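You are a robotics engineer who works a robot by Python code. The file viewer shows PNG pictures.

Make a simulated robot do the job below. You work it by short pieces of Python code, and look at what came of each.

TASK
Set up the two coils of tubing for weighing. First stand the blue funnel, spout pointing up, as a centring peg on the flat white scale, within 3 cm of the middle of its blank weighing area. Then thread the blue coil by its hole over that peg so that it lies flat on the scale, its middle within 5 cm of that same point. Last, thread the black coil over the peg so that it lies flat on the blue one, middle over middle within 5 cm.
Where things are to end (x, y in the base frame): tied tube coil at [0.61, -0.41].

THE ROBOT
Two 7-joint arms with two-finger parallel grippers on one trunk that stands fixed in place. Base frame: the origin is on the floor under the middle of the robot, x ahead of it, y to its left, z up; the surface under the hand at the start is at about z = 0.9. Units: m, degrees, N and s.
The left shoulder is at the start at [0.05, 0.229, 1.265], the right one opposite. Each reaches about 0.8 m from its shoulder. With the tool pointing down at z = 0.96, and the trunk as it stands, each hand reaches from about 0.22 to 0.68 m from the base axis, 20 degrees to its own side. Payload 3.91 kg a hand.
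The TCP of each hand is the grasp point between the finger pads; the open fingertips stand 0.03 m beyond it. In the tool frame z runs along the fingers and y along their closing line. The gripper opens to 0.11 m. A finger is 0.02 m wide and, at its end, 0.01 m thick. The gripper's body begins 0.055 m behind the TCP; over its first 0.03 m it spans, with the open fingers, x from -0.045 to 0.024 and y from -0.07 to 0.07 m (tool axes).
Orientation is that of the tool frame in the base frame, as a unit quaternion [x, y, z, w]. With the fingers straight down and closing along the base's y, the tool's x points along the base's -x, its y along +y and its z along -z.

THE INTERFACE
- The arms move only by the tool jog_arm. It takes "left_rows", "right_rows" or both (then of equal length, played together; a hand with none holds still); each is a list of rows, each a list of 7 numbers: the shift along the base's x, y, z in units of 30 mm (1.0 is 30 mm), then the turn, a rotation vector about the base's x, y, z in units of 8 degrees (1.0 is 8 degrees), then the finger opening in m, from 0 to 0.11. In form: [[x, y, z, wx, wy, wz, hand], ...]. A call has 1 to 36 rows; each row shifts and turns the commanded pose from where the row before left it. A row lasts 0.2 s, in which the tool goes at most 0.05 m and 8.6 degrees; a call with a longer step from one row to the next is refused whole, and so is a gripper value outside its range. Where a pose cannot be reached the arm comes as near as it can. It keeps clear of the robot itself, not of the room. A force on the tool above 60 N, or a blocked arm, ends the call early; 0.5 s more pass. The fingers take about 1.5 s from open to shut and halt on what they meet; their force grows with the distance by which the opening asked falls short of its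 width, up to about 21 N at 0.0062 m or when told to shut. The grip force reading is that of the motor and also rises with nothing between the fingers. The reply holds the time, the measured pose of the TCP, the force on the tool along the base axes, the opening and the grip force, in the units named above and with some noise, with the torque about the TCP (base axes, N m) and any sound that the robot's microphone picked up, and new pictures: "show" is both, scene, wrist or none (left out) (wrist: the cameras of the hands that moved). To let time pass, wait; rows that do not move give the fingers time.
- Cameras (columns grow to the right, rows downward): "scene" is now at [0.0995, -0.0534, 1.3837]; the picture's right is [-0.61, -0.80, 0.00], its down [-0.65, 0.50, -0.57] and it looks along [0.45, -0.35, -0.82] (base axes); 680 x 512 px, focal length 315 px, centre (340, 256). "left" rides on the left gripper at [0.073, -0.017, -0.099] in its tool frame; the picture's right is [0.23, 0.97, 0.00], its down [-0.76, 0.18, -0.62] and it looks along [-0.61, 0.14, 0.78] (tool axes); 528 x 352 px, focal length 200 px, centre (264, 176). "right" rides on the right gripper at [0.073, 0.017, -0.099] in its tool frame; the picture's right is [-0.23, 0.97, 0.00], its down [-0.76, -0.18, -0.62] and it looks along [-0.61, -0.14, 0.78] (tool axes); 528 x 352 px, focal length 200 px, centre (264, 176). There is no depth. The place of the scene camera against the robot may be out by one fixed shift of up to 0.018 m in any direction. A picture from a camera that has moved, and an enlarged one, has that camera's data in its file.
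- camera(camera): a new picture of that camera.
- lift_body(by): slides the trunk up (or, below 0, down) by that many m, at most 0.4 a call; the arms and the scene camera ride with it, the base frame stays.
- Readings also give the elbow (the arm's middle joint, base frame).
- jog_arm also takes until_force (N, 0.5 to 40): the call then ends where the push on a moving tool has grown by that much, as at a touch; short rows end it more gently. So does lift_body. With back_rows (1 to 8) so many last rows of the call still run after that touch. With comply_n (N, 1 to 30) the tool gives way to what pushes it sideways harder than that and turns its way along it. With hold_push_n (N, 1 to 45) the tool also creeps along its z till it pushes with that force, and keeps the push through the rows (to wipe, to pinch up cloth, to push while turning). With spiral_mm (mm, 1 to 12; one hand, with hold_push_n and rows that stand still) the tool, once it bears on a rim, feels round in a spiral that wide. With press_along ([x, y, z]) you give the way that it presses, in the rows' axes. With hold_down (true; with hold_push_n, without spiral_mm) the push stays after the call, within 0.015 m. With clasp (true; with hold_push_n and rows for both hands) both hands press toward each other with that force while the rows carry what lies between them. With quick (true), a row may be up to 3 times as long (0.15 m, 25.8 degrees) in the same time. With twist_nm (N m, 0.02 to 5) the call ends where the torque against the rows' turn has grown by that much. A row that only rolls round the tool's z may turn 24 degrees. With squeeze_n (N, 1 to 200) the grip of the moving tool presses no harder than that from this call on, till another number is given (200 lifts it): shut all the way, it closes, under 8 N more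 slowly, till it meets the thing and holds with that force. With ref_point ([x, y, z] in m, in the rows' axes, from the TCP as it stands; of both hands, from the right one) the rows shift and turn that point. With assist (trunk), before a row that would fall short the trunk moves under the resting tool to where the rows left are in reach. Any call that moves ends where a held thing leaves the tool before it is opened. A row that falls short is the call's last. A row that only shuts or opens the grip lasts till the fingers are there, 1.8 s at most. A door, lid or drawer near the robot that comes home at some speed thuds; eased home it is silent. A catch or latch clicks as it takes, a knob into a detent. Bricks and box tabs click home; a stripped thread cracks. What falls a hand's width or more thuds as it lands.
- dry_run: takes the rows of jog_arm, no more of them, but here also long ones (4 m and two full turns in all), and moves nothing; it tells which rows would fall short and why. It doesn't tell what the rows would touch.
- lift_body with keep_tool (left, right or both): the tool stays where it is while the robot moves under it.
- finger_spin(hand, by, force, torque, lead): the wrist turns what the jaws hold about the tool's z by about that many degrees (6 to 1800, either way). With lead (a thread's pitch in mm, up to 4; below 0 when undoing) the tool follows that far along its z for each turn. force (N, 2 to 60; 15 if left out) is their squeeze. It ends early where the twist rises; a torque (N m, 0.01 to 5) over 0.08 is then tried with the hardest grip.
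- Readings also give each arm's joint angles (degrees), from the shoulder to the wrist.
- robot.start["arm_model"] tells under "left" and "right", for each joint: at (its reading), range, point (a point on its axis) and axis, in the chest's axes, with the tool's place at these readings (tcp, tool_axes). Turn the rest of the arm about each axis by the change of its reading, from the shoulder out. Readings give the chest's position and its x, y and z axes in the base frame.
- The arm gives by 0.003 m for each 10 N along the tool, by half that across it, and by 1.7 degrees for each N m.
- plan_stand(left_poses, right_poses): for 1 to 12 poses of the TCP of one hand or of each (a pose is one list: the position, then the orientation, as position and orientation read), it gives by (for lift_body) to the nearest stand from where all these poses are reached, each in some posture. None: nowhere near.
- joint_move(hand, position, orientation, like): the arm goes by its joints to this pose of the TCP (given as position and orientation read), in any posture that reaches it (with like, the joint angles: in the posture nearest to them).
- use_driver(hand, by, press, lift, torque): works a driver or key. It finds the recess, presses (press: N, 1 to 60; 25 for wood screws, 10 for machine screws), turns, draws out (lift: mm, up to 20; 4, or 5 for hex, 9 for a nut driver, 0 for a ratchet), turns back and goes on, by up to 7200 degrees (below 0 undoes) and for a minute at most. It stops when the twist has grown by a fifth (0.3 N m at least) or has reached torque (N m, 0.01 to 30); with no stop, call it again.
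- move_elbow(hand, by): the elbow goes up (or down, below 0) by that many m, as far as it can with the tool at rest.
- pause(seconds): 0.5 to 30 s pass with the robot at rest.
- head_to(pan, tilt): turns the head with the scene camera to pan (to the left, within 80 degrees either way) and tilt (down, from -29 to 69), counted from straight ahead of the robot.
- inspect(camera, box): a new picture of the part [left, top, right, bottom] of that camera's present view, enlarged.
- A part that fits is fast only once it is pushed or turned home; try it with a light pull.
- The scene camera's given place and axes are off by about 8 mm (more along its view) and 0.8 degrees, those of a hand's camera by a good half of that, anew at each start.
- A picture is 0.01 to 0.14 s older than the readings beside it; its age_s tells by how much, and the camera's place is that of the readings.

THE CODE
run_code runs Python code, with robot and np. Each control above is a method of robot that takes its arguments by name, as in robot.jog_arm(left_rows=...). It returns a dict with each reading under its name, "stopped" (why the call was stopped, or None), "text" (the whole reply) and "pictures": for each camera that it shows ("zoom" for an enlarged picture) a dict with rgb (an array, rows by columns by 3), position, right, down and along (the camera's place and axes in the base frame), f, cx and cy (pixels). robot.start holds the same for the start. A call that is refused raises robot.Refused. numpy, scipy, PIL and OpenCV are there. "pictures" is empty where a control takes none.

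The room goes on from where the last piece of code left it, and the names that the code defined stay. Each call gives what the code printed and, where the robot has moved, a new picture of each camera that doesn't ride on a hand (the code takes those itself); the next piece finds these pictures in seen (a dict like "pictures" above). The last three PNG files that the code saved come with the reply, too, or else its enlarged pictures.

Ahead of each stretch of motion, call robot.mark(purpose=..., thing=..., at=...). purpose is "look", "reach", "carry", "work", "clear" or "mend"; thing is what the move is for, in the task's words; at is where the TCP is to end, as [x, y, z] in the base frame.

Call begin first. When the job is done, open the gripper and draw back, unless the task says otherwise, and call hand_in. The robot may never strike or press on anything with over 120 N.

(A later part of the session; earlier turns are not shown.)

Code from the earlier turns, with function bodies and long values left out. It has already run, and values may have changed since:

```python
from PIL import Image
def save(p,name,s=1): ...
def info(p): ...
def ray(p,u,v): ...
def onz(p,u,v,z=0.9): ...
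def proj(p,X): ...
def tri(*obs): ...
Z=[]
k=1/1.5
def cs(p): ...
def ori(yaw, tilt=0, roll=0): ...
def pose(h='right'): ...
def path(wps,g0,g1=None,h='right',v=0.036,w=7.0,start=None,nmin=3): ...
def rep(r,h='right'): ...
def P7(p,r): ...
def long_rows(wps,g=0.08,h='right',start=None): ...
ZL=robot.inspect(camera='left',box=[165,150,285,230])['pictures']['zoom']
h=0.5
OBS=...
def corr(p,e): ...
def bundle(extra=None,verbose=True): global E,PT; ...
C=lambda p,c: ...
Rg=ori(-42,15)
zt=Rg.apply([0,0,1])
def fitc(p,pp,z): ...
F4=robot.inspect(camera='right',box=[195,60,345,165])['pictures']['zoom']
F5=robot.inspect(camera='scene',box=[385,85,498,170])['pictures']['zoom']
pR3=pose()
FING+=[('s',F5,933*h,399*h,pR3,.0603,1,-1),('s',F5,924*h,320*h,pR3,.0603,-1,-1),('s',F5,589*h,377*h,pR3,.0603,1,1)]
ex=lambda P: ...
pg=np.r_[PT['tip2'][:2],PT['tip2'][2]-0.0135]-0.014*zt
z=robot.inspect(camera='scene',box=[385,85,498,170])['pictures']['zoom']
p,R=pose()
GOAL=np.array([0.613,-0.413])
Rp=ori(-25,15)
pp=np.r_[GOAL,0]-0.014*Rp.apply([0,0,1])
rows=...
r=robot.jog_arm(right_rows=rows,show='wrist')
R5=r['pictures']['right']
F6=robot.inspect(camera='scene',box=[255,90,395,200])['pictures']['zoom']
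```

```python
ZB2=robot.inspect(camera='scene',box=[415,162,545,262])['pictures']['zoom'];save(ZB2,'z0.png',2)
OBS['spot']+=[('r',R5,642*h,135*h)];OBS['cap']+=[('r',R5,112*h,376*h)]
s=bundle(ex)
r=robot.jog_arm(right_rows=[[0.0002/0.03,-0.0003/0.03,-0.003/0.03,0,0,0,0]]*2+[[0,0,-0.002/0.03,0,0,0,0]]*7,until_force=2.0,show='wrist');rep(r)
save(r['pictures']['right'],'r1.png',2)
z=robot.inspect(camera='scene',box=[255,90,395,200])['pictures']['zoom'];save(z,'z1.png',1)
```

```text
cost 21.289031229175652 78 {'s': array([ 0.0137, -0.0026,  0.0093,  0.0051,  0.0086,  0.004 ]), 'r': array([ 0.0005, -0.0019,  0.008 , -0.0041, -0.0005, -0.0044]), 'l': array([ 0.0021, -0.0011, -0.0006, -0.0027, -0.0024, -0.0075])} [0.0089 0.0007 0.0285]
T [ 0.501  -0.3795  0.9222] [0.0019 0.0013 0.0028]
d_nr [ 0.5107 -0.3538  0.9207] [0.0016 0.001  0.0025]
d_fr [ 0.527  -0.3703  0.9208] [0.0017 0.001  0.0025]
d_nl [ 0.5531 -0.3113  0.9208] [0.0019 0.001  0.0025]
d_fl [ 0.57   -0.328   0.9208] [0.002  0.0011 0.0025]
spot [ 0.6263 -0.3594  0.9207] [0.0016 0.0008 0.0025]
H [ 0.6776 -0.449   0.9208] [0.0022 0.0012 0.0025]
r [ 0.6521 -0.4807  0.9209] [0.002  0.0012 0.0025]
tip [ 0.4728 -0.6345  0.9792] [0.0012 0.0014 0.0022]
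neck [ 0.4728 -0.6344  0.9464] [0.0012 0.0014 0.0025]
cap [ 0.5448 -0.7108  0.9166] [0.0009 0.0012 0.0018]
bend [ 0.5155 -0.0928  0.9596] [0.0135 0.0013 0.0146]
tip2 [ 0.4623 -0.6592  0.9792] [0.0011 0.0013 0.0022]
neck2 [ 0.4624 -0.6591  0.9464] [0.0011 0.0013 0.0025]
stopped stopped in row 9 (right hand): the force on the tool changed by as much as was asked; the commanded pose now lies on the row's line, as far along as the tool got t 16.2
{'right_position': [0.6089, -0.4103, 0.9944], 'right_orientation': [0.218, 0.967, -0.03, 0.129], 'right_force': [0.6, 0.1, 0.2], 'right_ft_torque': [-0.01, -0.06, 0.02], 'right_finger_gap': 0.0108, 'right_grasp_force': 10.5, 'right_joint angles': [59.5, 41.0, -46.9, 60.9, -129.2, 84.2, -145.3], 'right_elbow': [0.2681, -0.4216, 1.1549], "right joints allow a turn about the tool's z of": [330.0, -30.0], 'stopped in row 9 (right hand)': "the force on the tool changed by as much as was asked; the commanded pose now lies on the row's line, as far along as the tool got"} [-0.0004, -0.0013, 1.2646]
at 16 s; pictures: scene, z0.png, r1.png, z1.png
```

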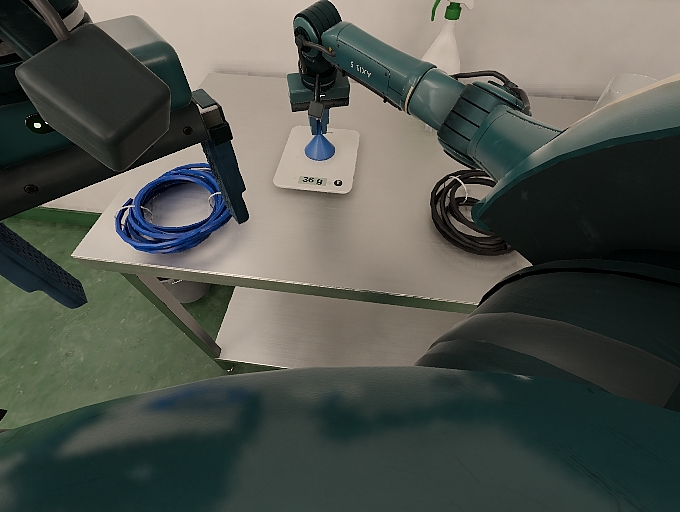

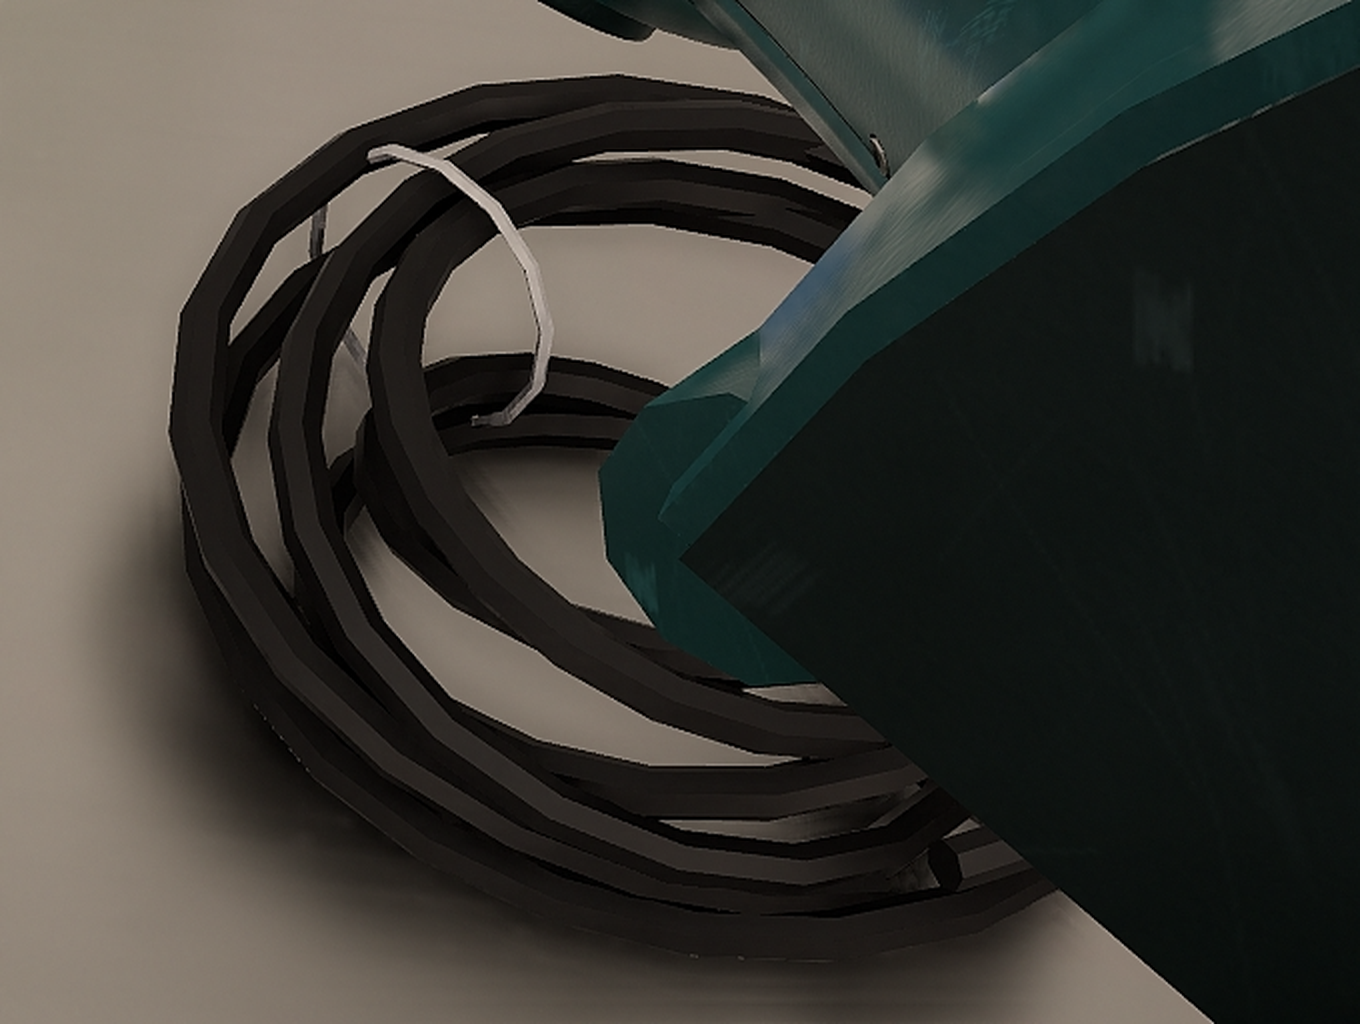

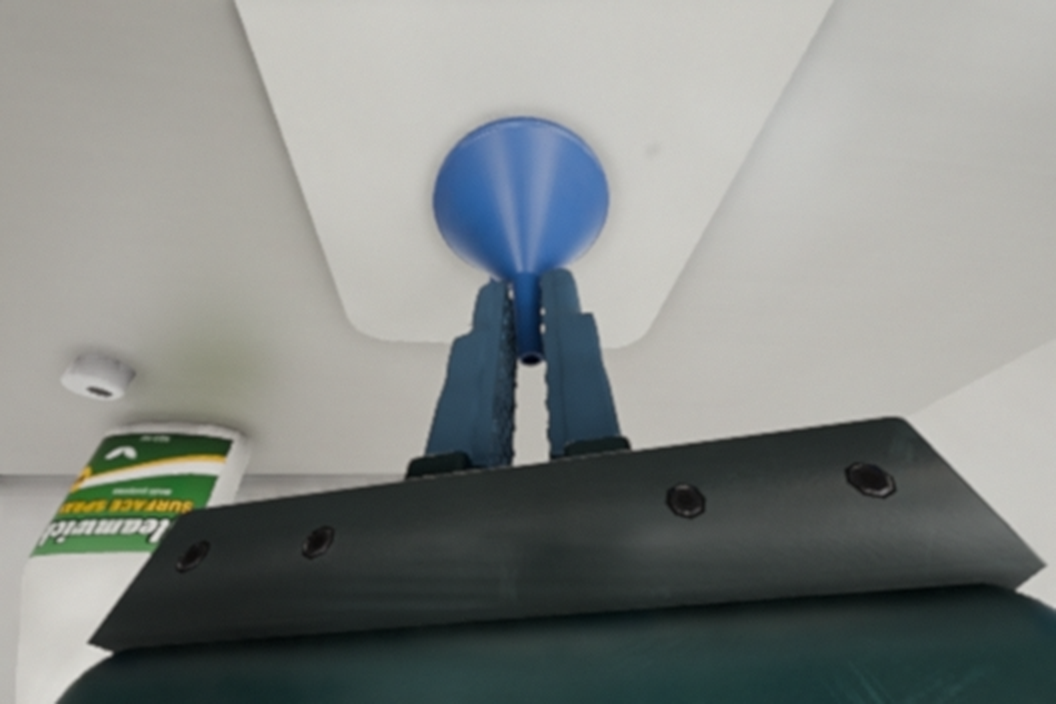

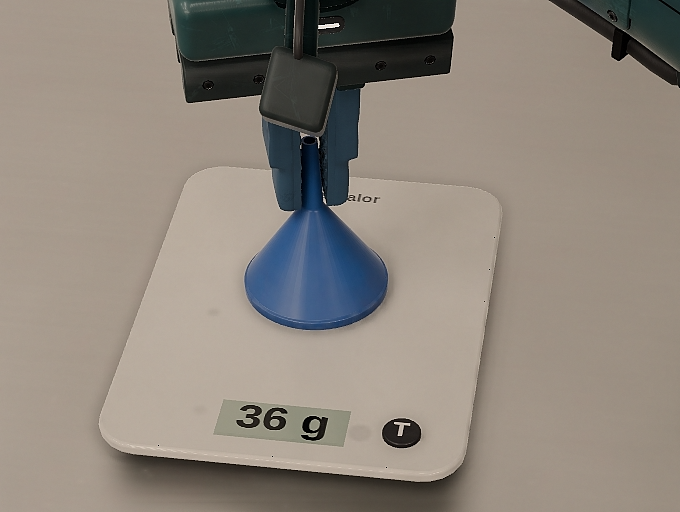

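```python
import cv2
def rect(p,c,z,half=0.15,n=600,grid=0.05):
    xs=c[0]+half-np.arange(n)*2*half/n; ys=c[1]+half-np.arange(n)*2*half/n
    X,Y=np.meshgrid(xs,ys,indexing='ij');uv=proj(p,np.c_[X.ravel(),Y.ravel(),np.full(X.size,z)]).astype(np.float32)
    im=cv2.remap(p['rgb'],uv[:,0].reshape(n,n),uv[:,1].reshape(n,n),cv2.INTER_CUBIC)
    for g in np.arange(-1,1.2,grid):
        i=int(round((c[0]+half-g)/2/half*n));j=int(round((c[1]+half-g)/2/half*n))
        if 0<=i<n:cv2.line(im,(0,i),(n,i),(255,80,80),1);cv2.putText(im,'%.2f'%g,(2,i-2),0,0.4,(255,0,0))
        if 0<=j<n:cv2.line(im,(j,0),(j,n),(255,80,80),1);cv2.putText(im,'%.2f'%g,(j+2,12),0,0.4,(255,0,0))
    return im
ZS=robot.inspect(camera='scene',box=[105,155,245,260])['pictures']['zoom'];save(ZS,'z1.png',2)
Image.fromarray(np.vstack([np.hstack([rect(C(ZS,'s'),(0.625,-0.08),z),rect(C(ZL,'l'),(0.625,-0.08),z)]) for z in(0.945,0.91)])).save('z0.png')
print('tieR inner',tri((C(Z[2],'s'),462,213),(C(ZL,'l'),262*k,281*k)))
print('tieL inner',tri((C(Z[2],'s'),222,280),(C(ZL,'l'),490*k,385*k)))
```

```text
tieR inner (array([ 0.5773, -0.1338,  0.9584]), [np.float64(0.0015499854474025846), np.float64(0.001549985447402628)])
tieL inner (array([ 0.7533, -0.0307,  0.8332]), [np.float64(0.0005386337378694239), np.float64(0.0005386337378694457)])
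at 16 s; pictures: z1.png, z0.png
```

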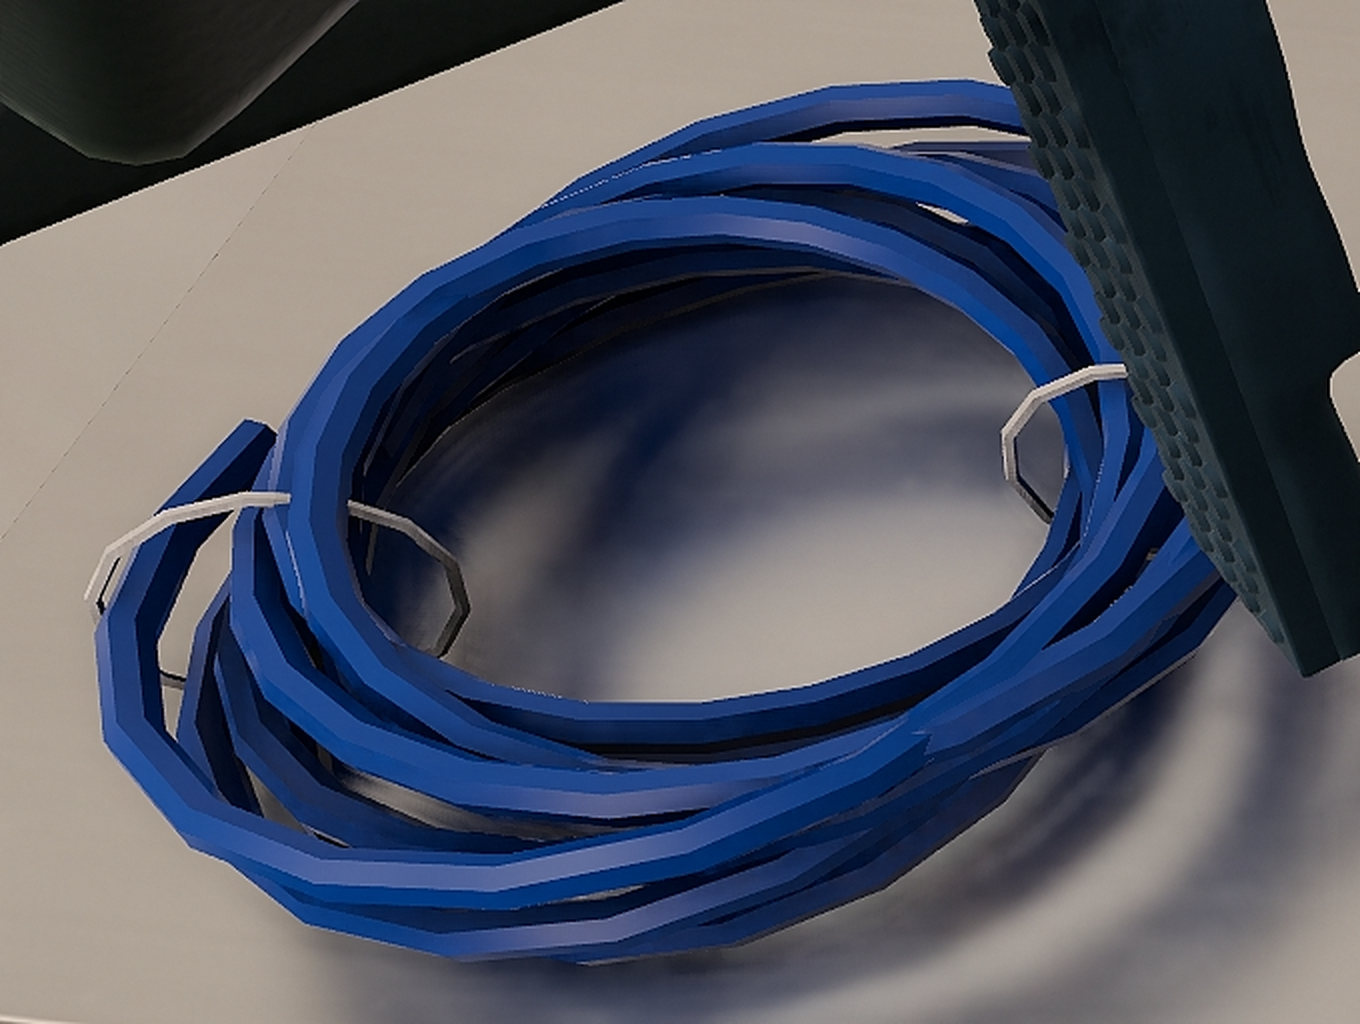

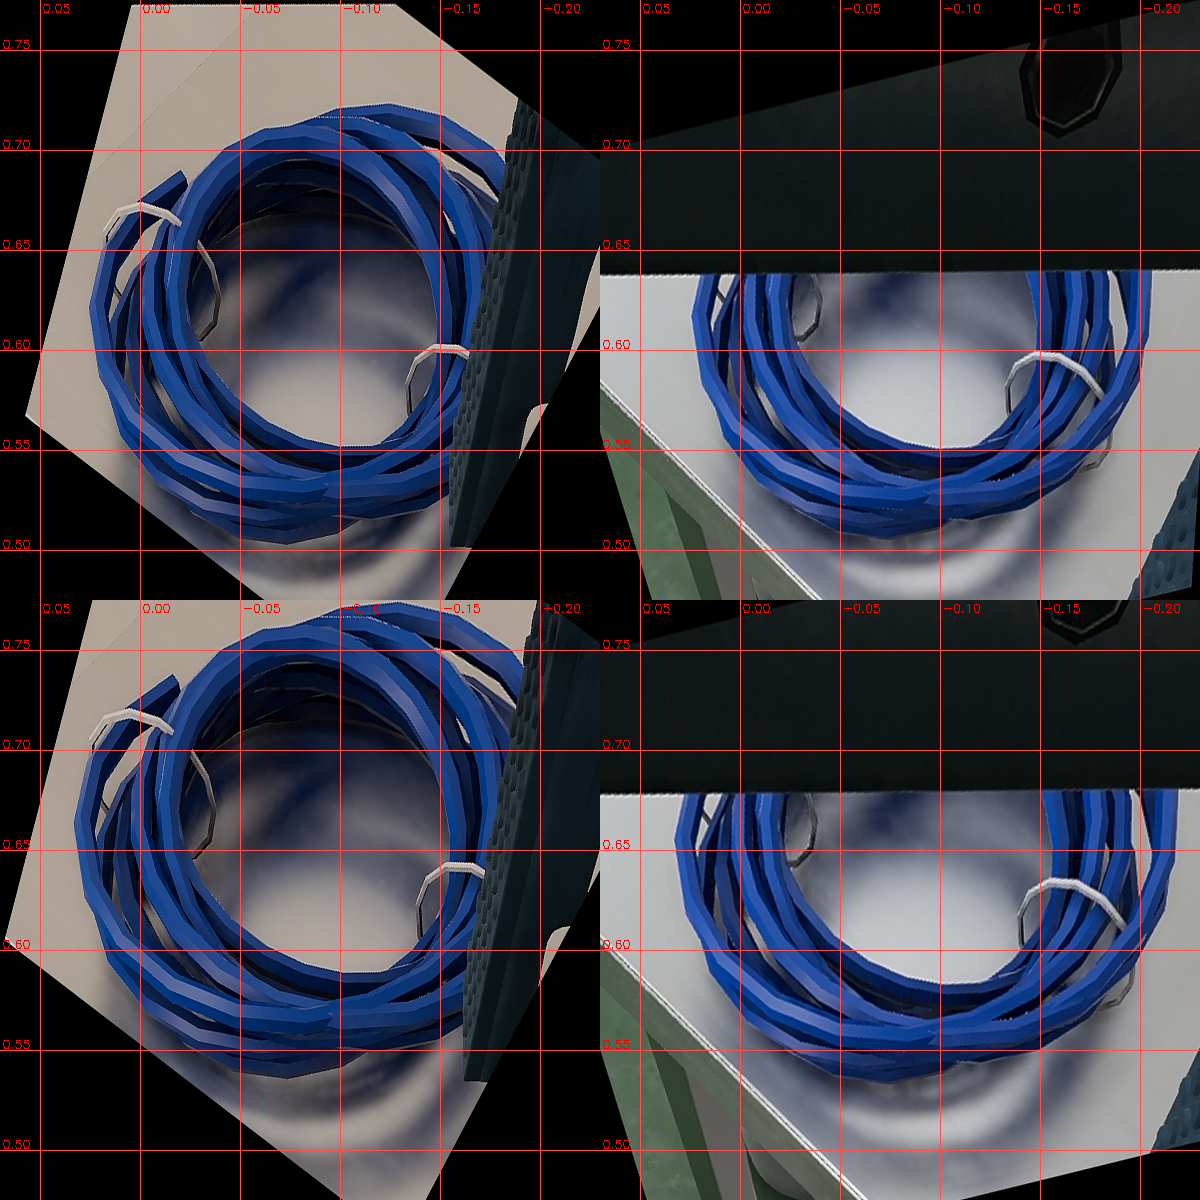

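```python
p,R=pose()
Rb=ori(-66,0);pre=np.array([0.556,-0.123,1.035])
rows=path([(p+[-0.008,0.004,0.055],R),(np.array([0.585,-0.35,1.085]),ori(-32,12)),(pre+[0,-0.03,0.035],ori(-62,1)),(pre,Rb)],0.09)
print(len(rows),robot.dry_run(right_rows=rows)['text'])
w=[(pre,Rb),(pre+[0,0,-0.10],Rb),(pre+[0,0,0.03],Rb),([0.538,-0.45,1.065],Rb),([0.538,-0.45,0.95],Rb)]
t=robot.dry_run(right_rows=long_rows(w))['text'];print(t)
assert 'every row' in t
robot.mark(purpose='clear',thing='blue funnel',at=list(map(float,p+[-0.008,0.004,0.055])))
r=robot.jog_arm(right_rows=[[0,0,0,0,0,0,0.045]]);rep(r)
assert r['right_finger_gap']>0.035
robot.mark(purpose='reach',thing='blue coil',at=[0.556,-0.123,0.935])
r=robot.jog_arm(right_rows=rows,show='wrist');rep(r)
R6=r['pictures']['right'];save(R6,'r1.png',2)
ZS2=robot.inspect(camera='scene',box=[105,90,385,280])['pictures']['zoom'];save(ZS2,'z1.png',2)
```

```text
13 every row is in reach
every row is in reach
stopped None t 17.0
{'left_mean force': [-0.05, 0.22, -0.23], 'right_position': [0.609, -0.4103, 0.9943], 'right_orientation': [0.218, 0.967, -0.031, 0.129], 'right_force': [-0.4, 0.3, 0.3], 'right_mean force': [0.08, -0.14, -0.11], 'right_ft_torque': [0.01, 0.01, 0.01], 'right_finger_gap': 0.0448, 'right_grasp_force': 0.0, 'right_joint angles': [59.5, 41.0, -46.9, 60.9, -129.2, 84.2, -145.2], 'right_elbow': [0.2681, -0.4216, 1.1549], "right joints allow a turn about the tool's z of": [330.0, -30.0]} [-0.0002, -0.0013, 1.2646]
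stopped None t 20.0
{'right_position': [0.558, -0.1222, 1.0346], 'right_orientation': [0.543, 0.839, 0.0, -0.002], 'right_force': [-0.5, 0.4, 0.6], 'right_ft_torque': [0.0, -0.01, 0.07], 'right_finger_gap': 0.0901, 'right_grasp_force': 0.1, 'right_joint angles': [72.9, 20.9, -68.2, 71.1, -110.1, 99.0, -68.6], 'right_elbow': [0.3343, -0.3231, 1.1864], "right joints allow a turn about the tool's z of": [250.0, -100.0]} [-0.0002, -0.0012, 1.2647]
at 20 s; pictures: scene, r1.png, z1.png
```

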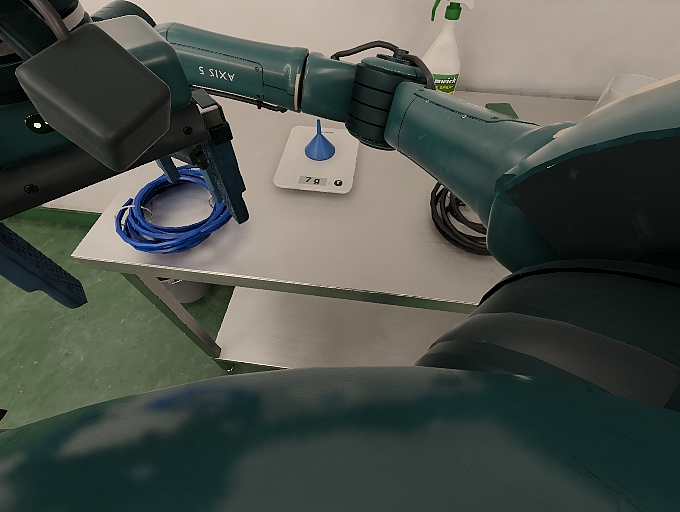

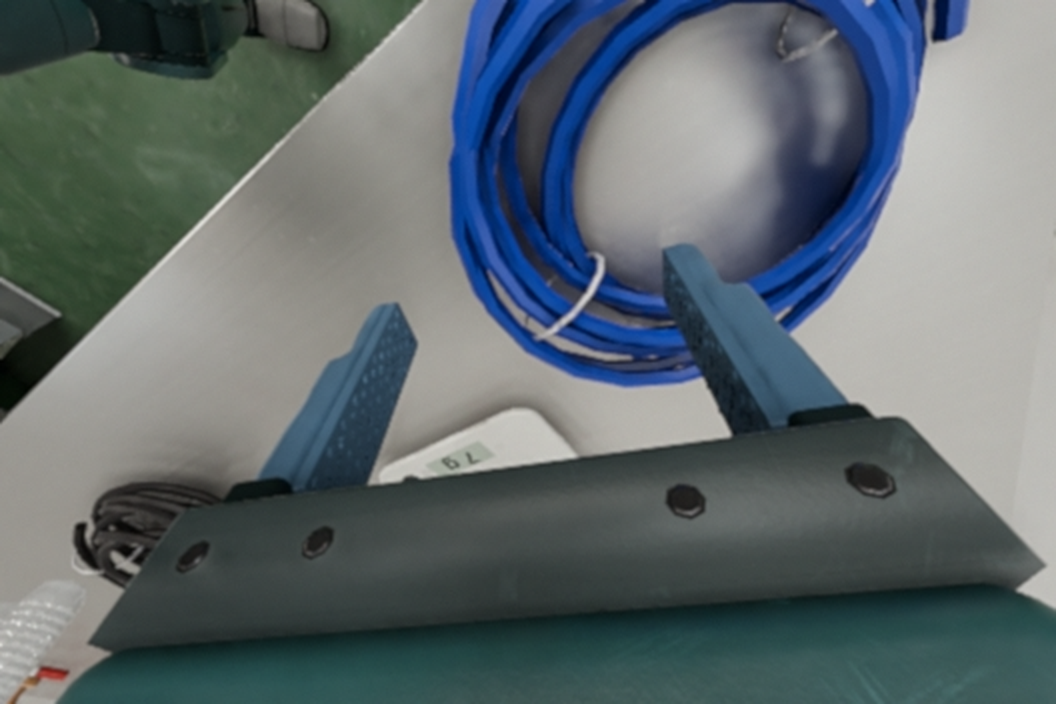

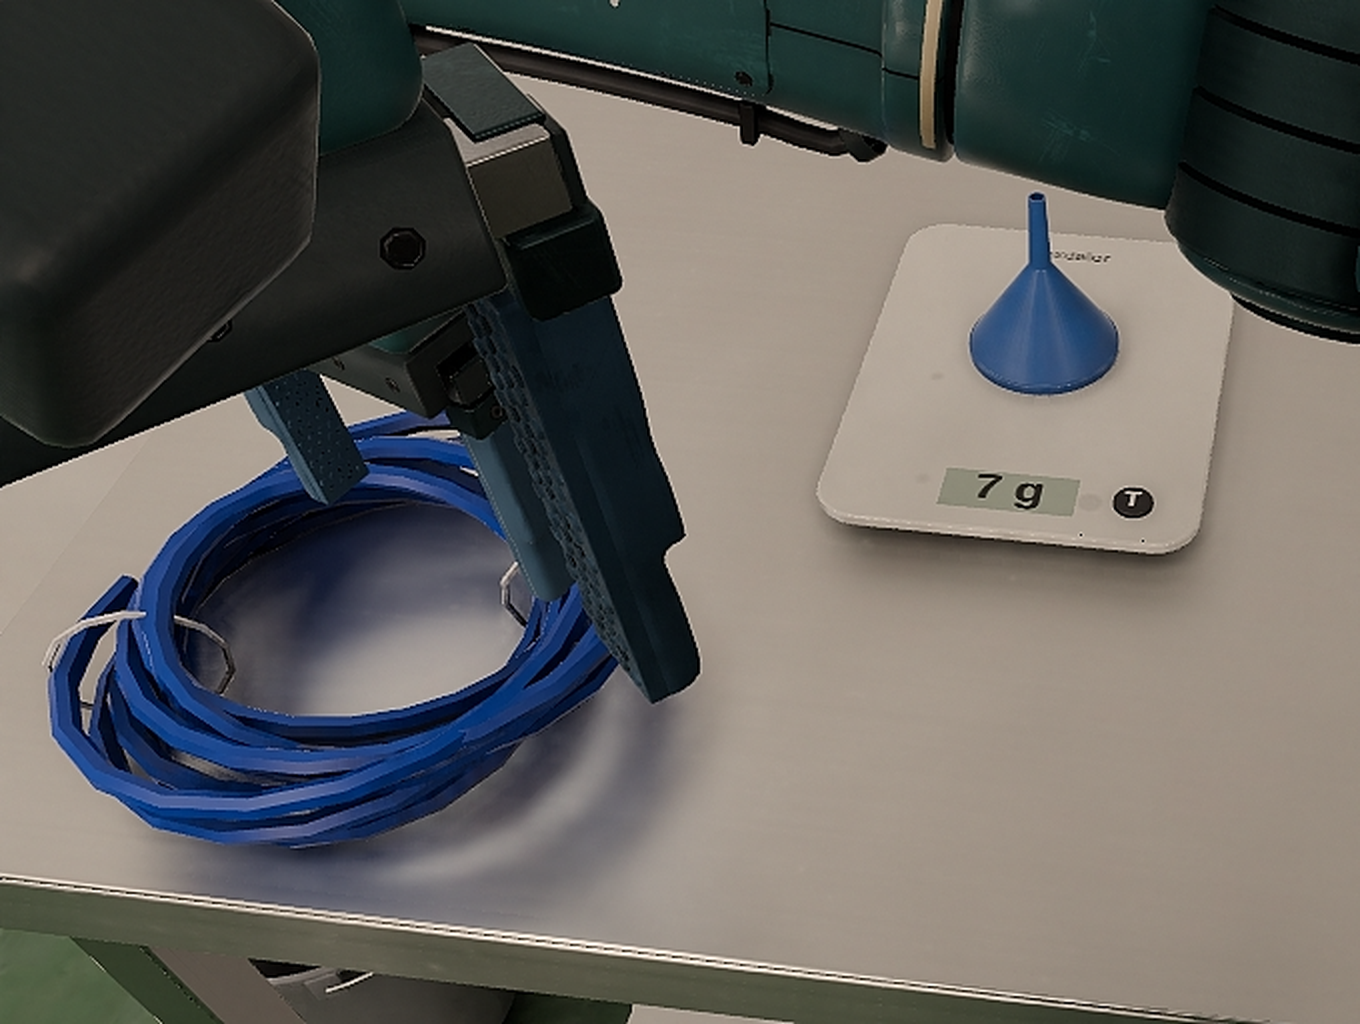

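```python
B1=robot.inspect(camera='right',box=[200,0,500,200])['pictures']['zoom'];save(B1,'z1.png',2.5)
B2=robot.inspect(camera='right',box=[20,222,140,302])['pictures']['zoom'];save(B2,'z2.png',2)
Image.fromarray(np.vstack([np.hstack([rect(C(ZS,'s'),(0.63,-0.085),z,0.13,520,0.02),rect(C(B1,'r'),(0.63,-0.085),z,0.13,520,0.02)]) for z in(0.945,0.928,0.91)])).save('z0.png')
```

```text
at 20 s; pictures: z1.png, z2.png, z0.png
```

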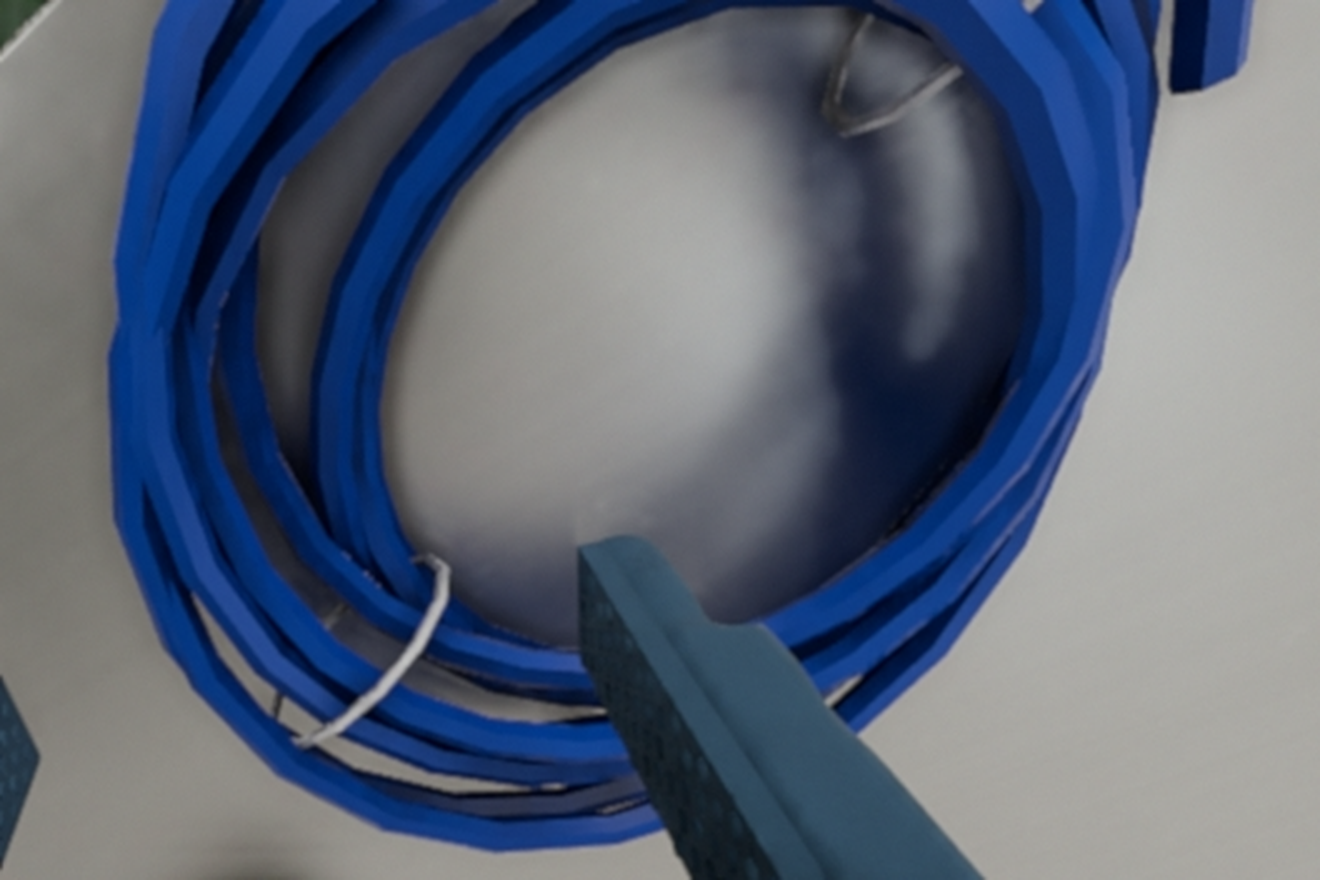

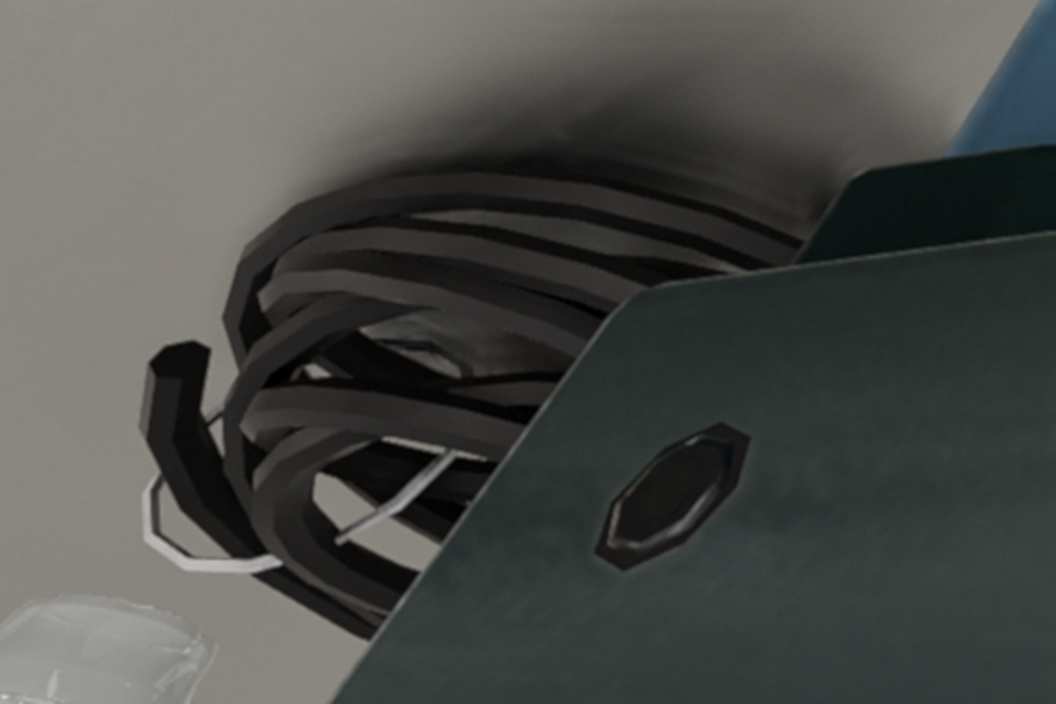

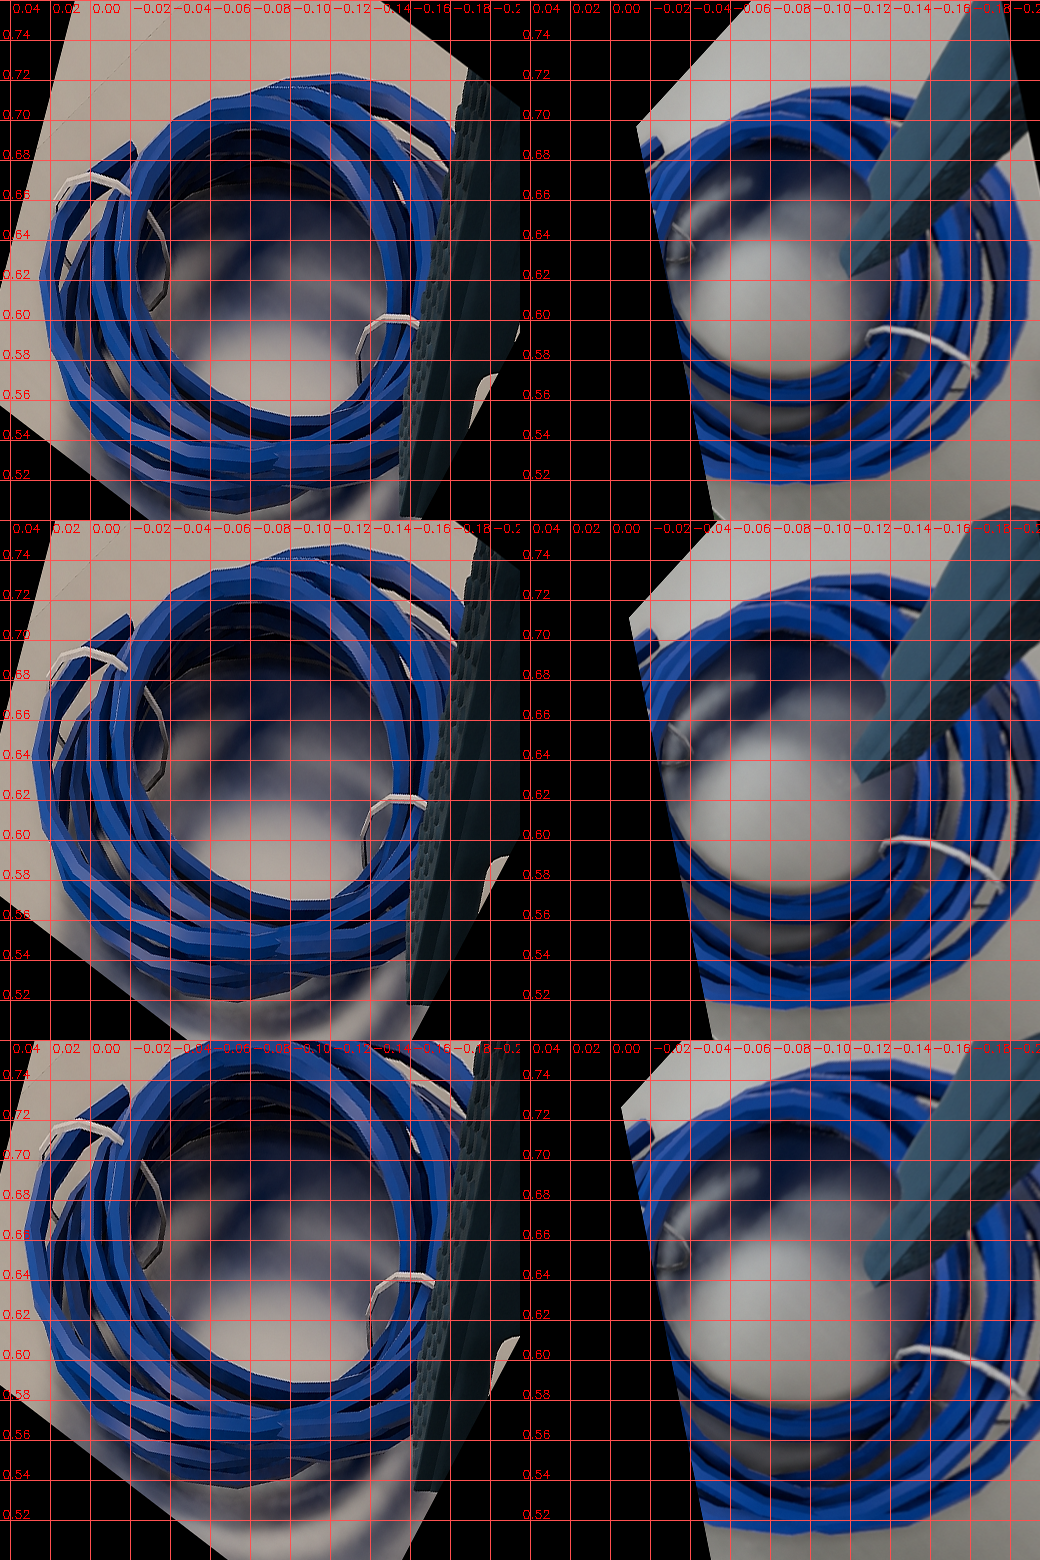

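```python
Rb=ori(-90,0);gb=np.array([0.548,-0.081,0.940])
w=[(gb+[0,0,0.058],Rb),(gb,Rb),(gb+[0,0,0.13],Rb),([0.535,-0.435,1.07],ori(-75)),([0.535,-0.435,0.955],ori(-75))]
t=robot.dry_run(right_rows=long_rows(w))['text'];print(t);assert 'every row' in t
robot.mark(purpose='reach',thing='blue coil',at=list(map(float,gb)))
r=robot.jog_arm(right_rows=path([(gb+[0,0,0.058],Rb)],0.095,v=0.025),show='wrist');rep(r)
R7=r['pictures']['right'];save(R7,'r1.png',2)
B3=robot.inspect(camera='right',box=[190,0,520,220])['pictures']['zoom']
Image.fromarray(np.vstack([np.hstack([rect(C(B1,'r'),(0.63,-0.085),z,0.13,520,0.02),rect(C(B3,'r'),(0.63,-0.085),z,0.13,520,0.02)]) for z in(0.948,0.92)])).save('z0.png')
```

```text
every row is in reach
stopped None t 21.6
{'right_position': [0.5491, -0.0806, 0.9986], 'right_orientation': [0.706, 0.708, -0.002, 0.0], 'right_force': [-0.2, 0.6, -0.1], 'right_ft_torque': [0.01, 0.03, -0.01], 'right_finger_gap': 0.0949, 'right_grasp_force': 0.2, 'right_joint angles': [69.0, 15.3, -68.8, 69.2, -114.5, 96.5, -41.4], 'right_elbow': [0.336, -0.293, 1.1636], "right joints allow a turn about the tool's z of": [230.0, -130.0]} [-0.0002, -0.0013, 1.2647]
at 22 s; pictures: scene, r1.png, z0.png
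```

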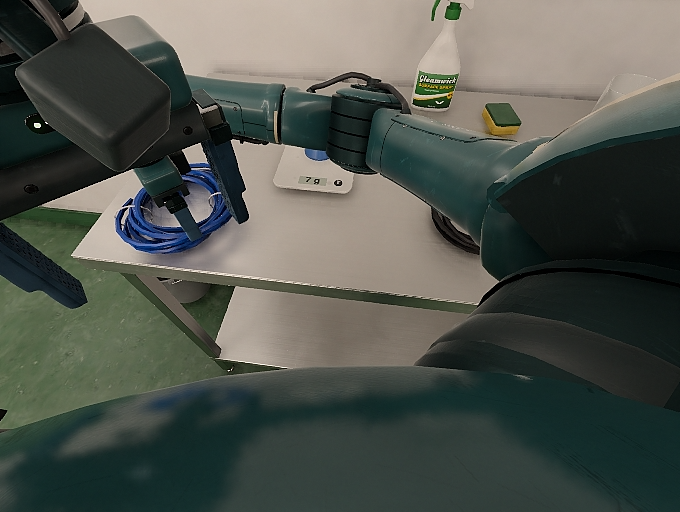

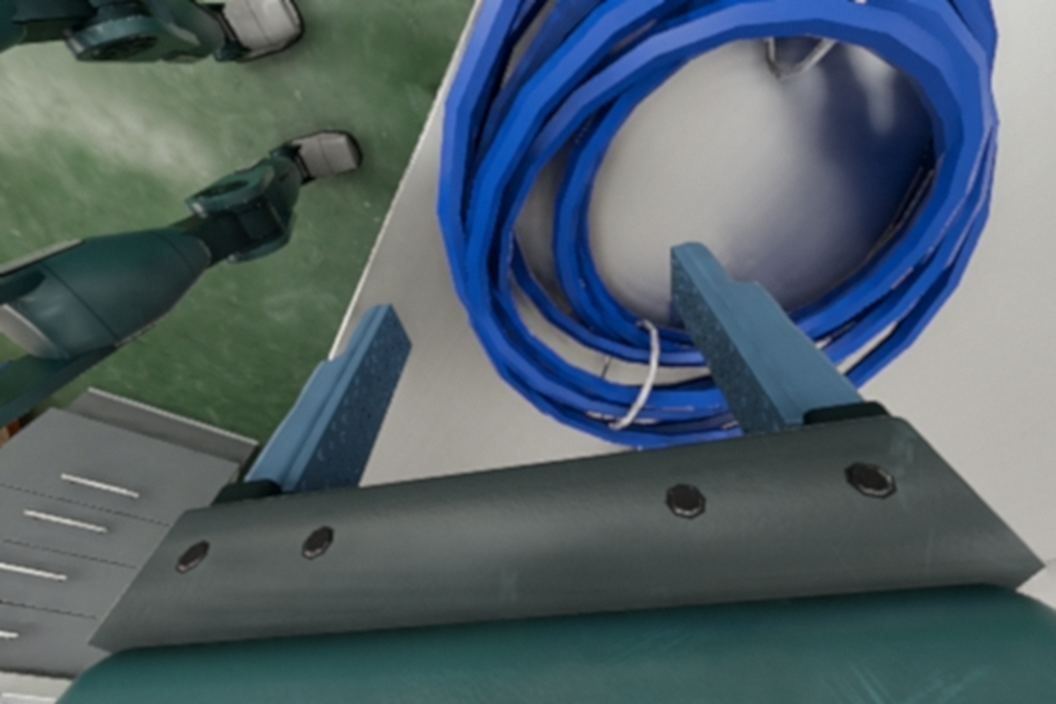

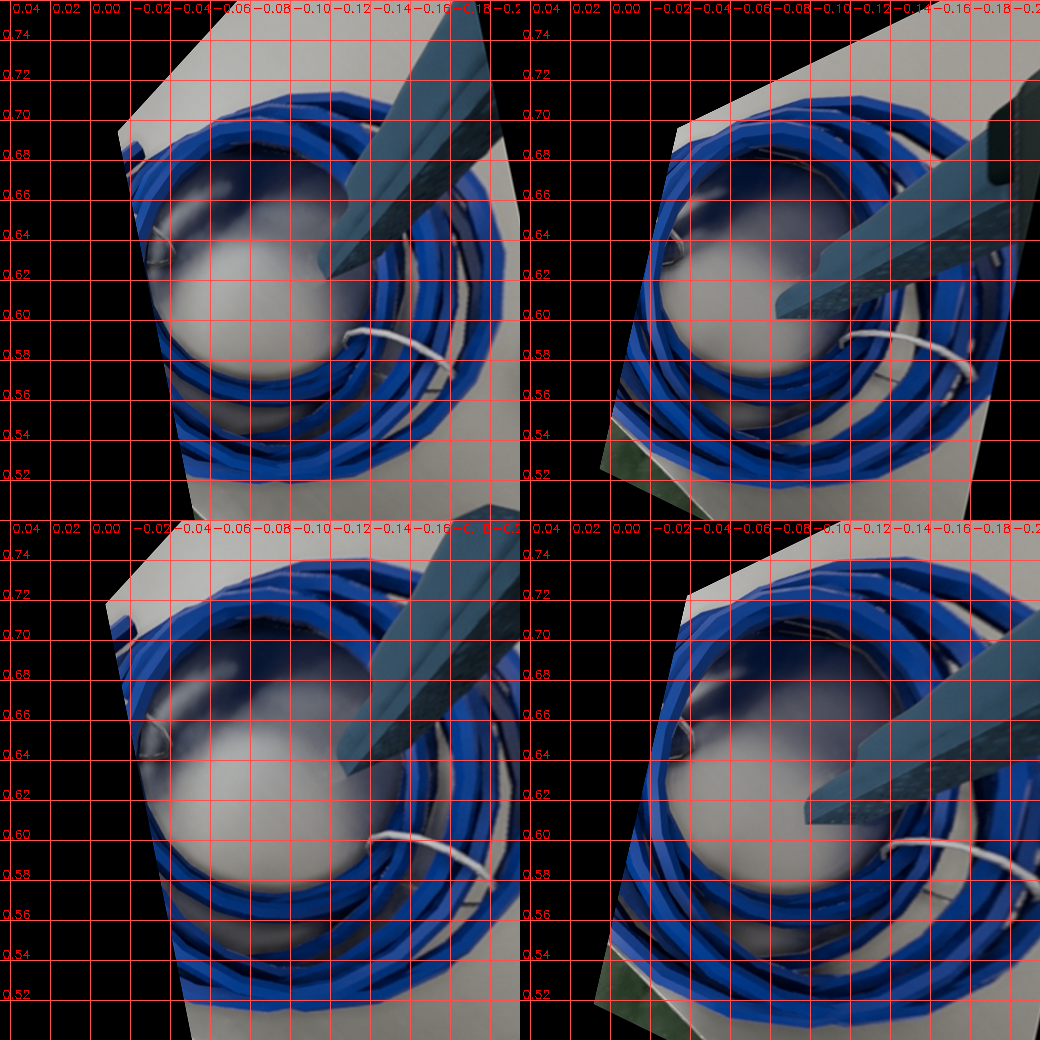

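```python
p,R=pose()
def lin(d,n,g):return [list(map(float,np.r_[np.array(d)/n/0.03,0,0,0,g])) for _ in range(n)]
r=robot.jog_arm(right_rows=lin(np.array([0.5475,-0.081,0.940])-p,12,0.085),until_force=5);rep(r)
assert r['stopped'] is None
r=robot.jog_arm(right_rows=[[0,0,0,0,0,0,0.0]],squeeze_n=200,show='wrist');rep(r)
R8=r['pictures']['right'];save(R8,'r1.png',2);pGB=pose()
ZS3=robot.inspect(camera='scene',box=[105,155,245,260])['pictures']['zoom'];save(ZS3,'z1.png',2)
```

```text
stopped None t 24.5
{'right_position': [0.5464, -0.0829, 0.9406], 'right_orientation': [0.705, 0.709, -0.002, 0.001], 'right_force': [-0.4, 0.3, 0.6], 'right_ft_torque': [-0.01, -0.01, 0.0], 'right_finger_gap': 0.085, 'right_grasp_force': 0.0, 'right_joint angles': [64.6, 14.6, -71.5, 65.4, -117.0, 89.8, -43.3], 'right_elbow': [0.3271, -0.2886, 1.1405], "right joints allow a turn about the tool's z of": [230.0, -130.0]} [-0.0002, -0.0013, 1.2647]
stopped None t 25.7
{'left_mean force': [0.02, -0.07, 0.24], 'right_position': [0.5462, -0.0828, 0.9406], 'right_orientation': [0.705, 0.709, -0.002, 0.001], 'right_force': [-0.3, -0.2, 0.3], 'right_mean force': [-0.17, 0.02, 0.11], 'right_ft_torque': [0.0, -0.02, 0.03], 'right_finger_gap': 0.0594, 'right_grasp_force': 20.8, 'right_joint angles': [64.6, 14.6, -71.5, 65.5, -117.0, 89.9, -43.3], 'right_elbow': [0.3271, -0.2886, 1.1405], "right joints allow a turn about the tool's z of": [230.0, -130.0]} [-0.0002, -0.0013, 1.2647]
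at 26 s; pictures: scene, r1.png, z1.png
```

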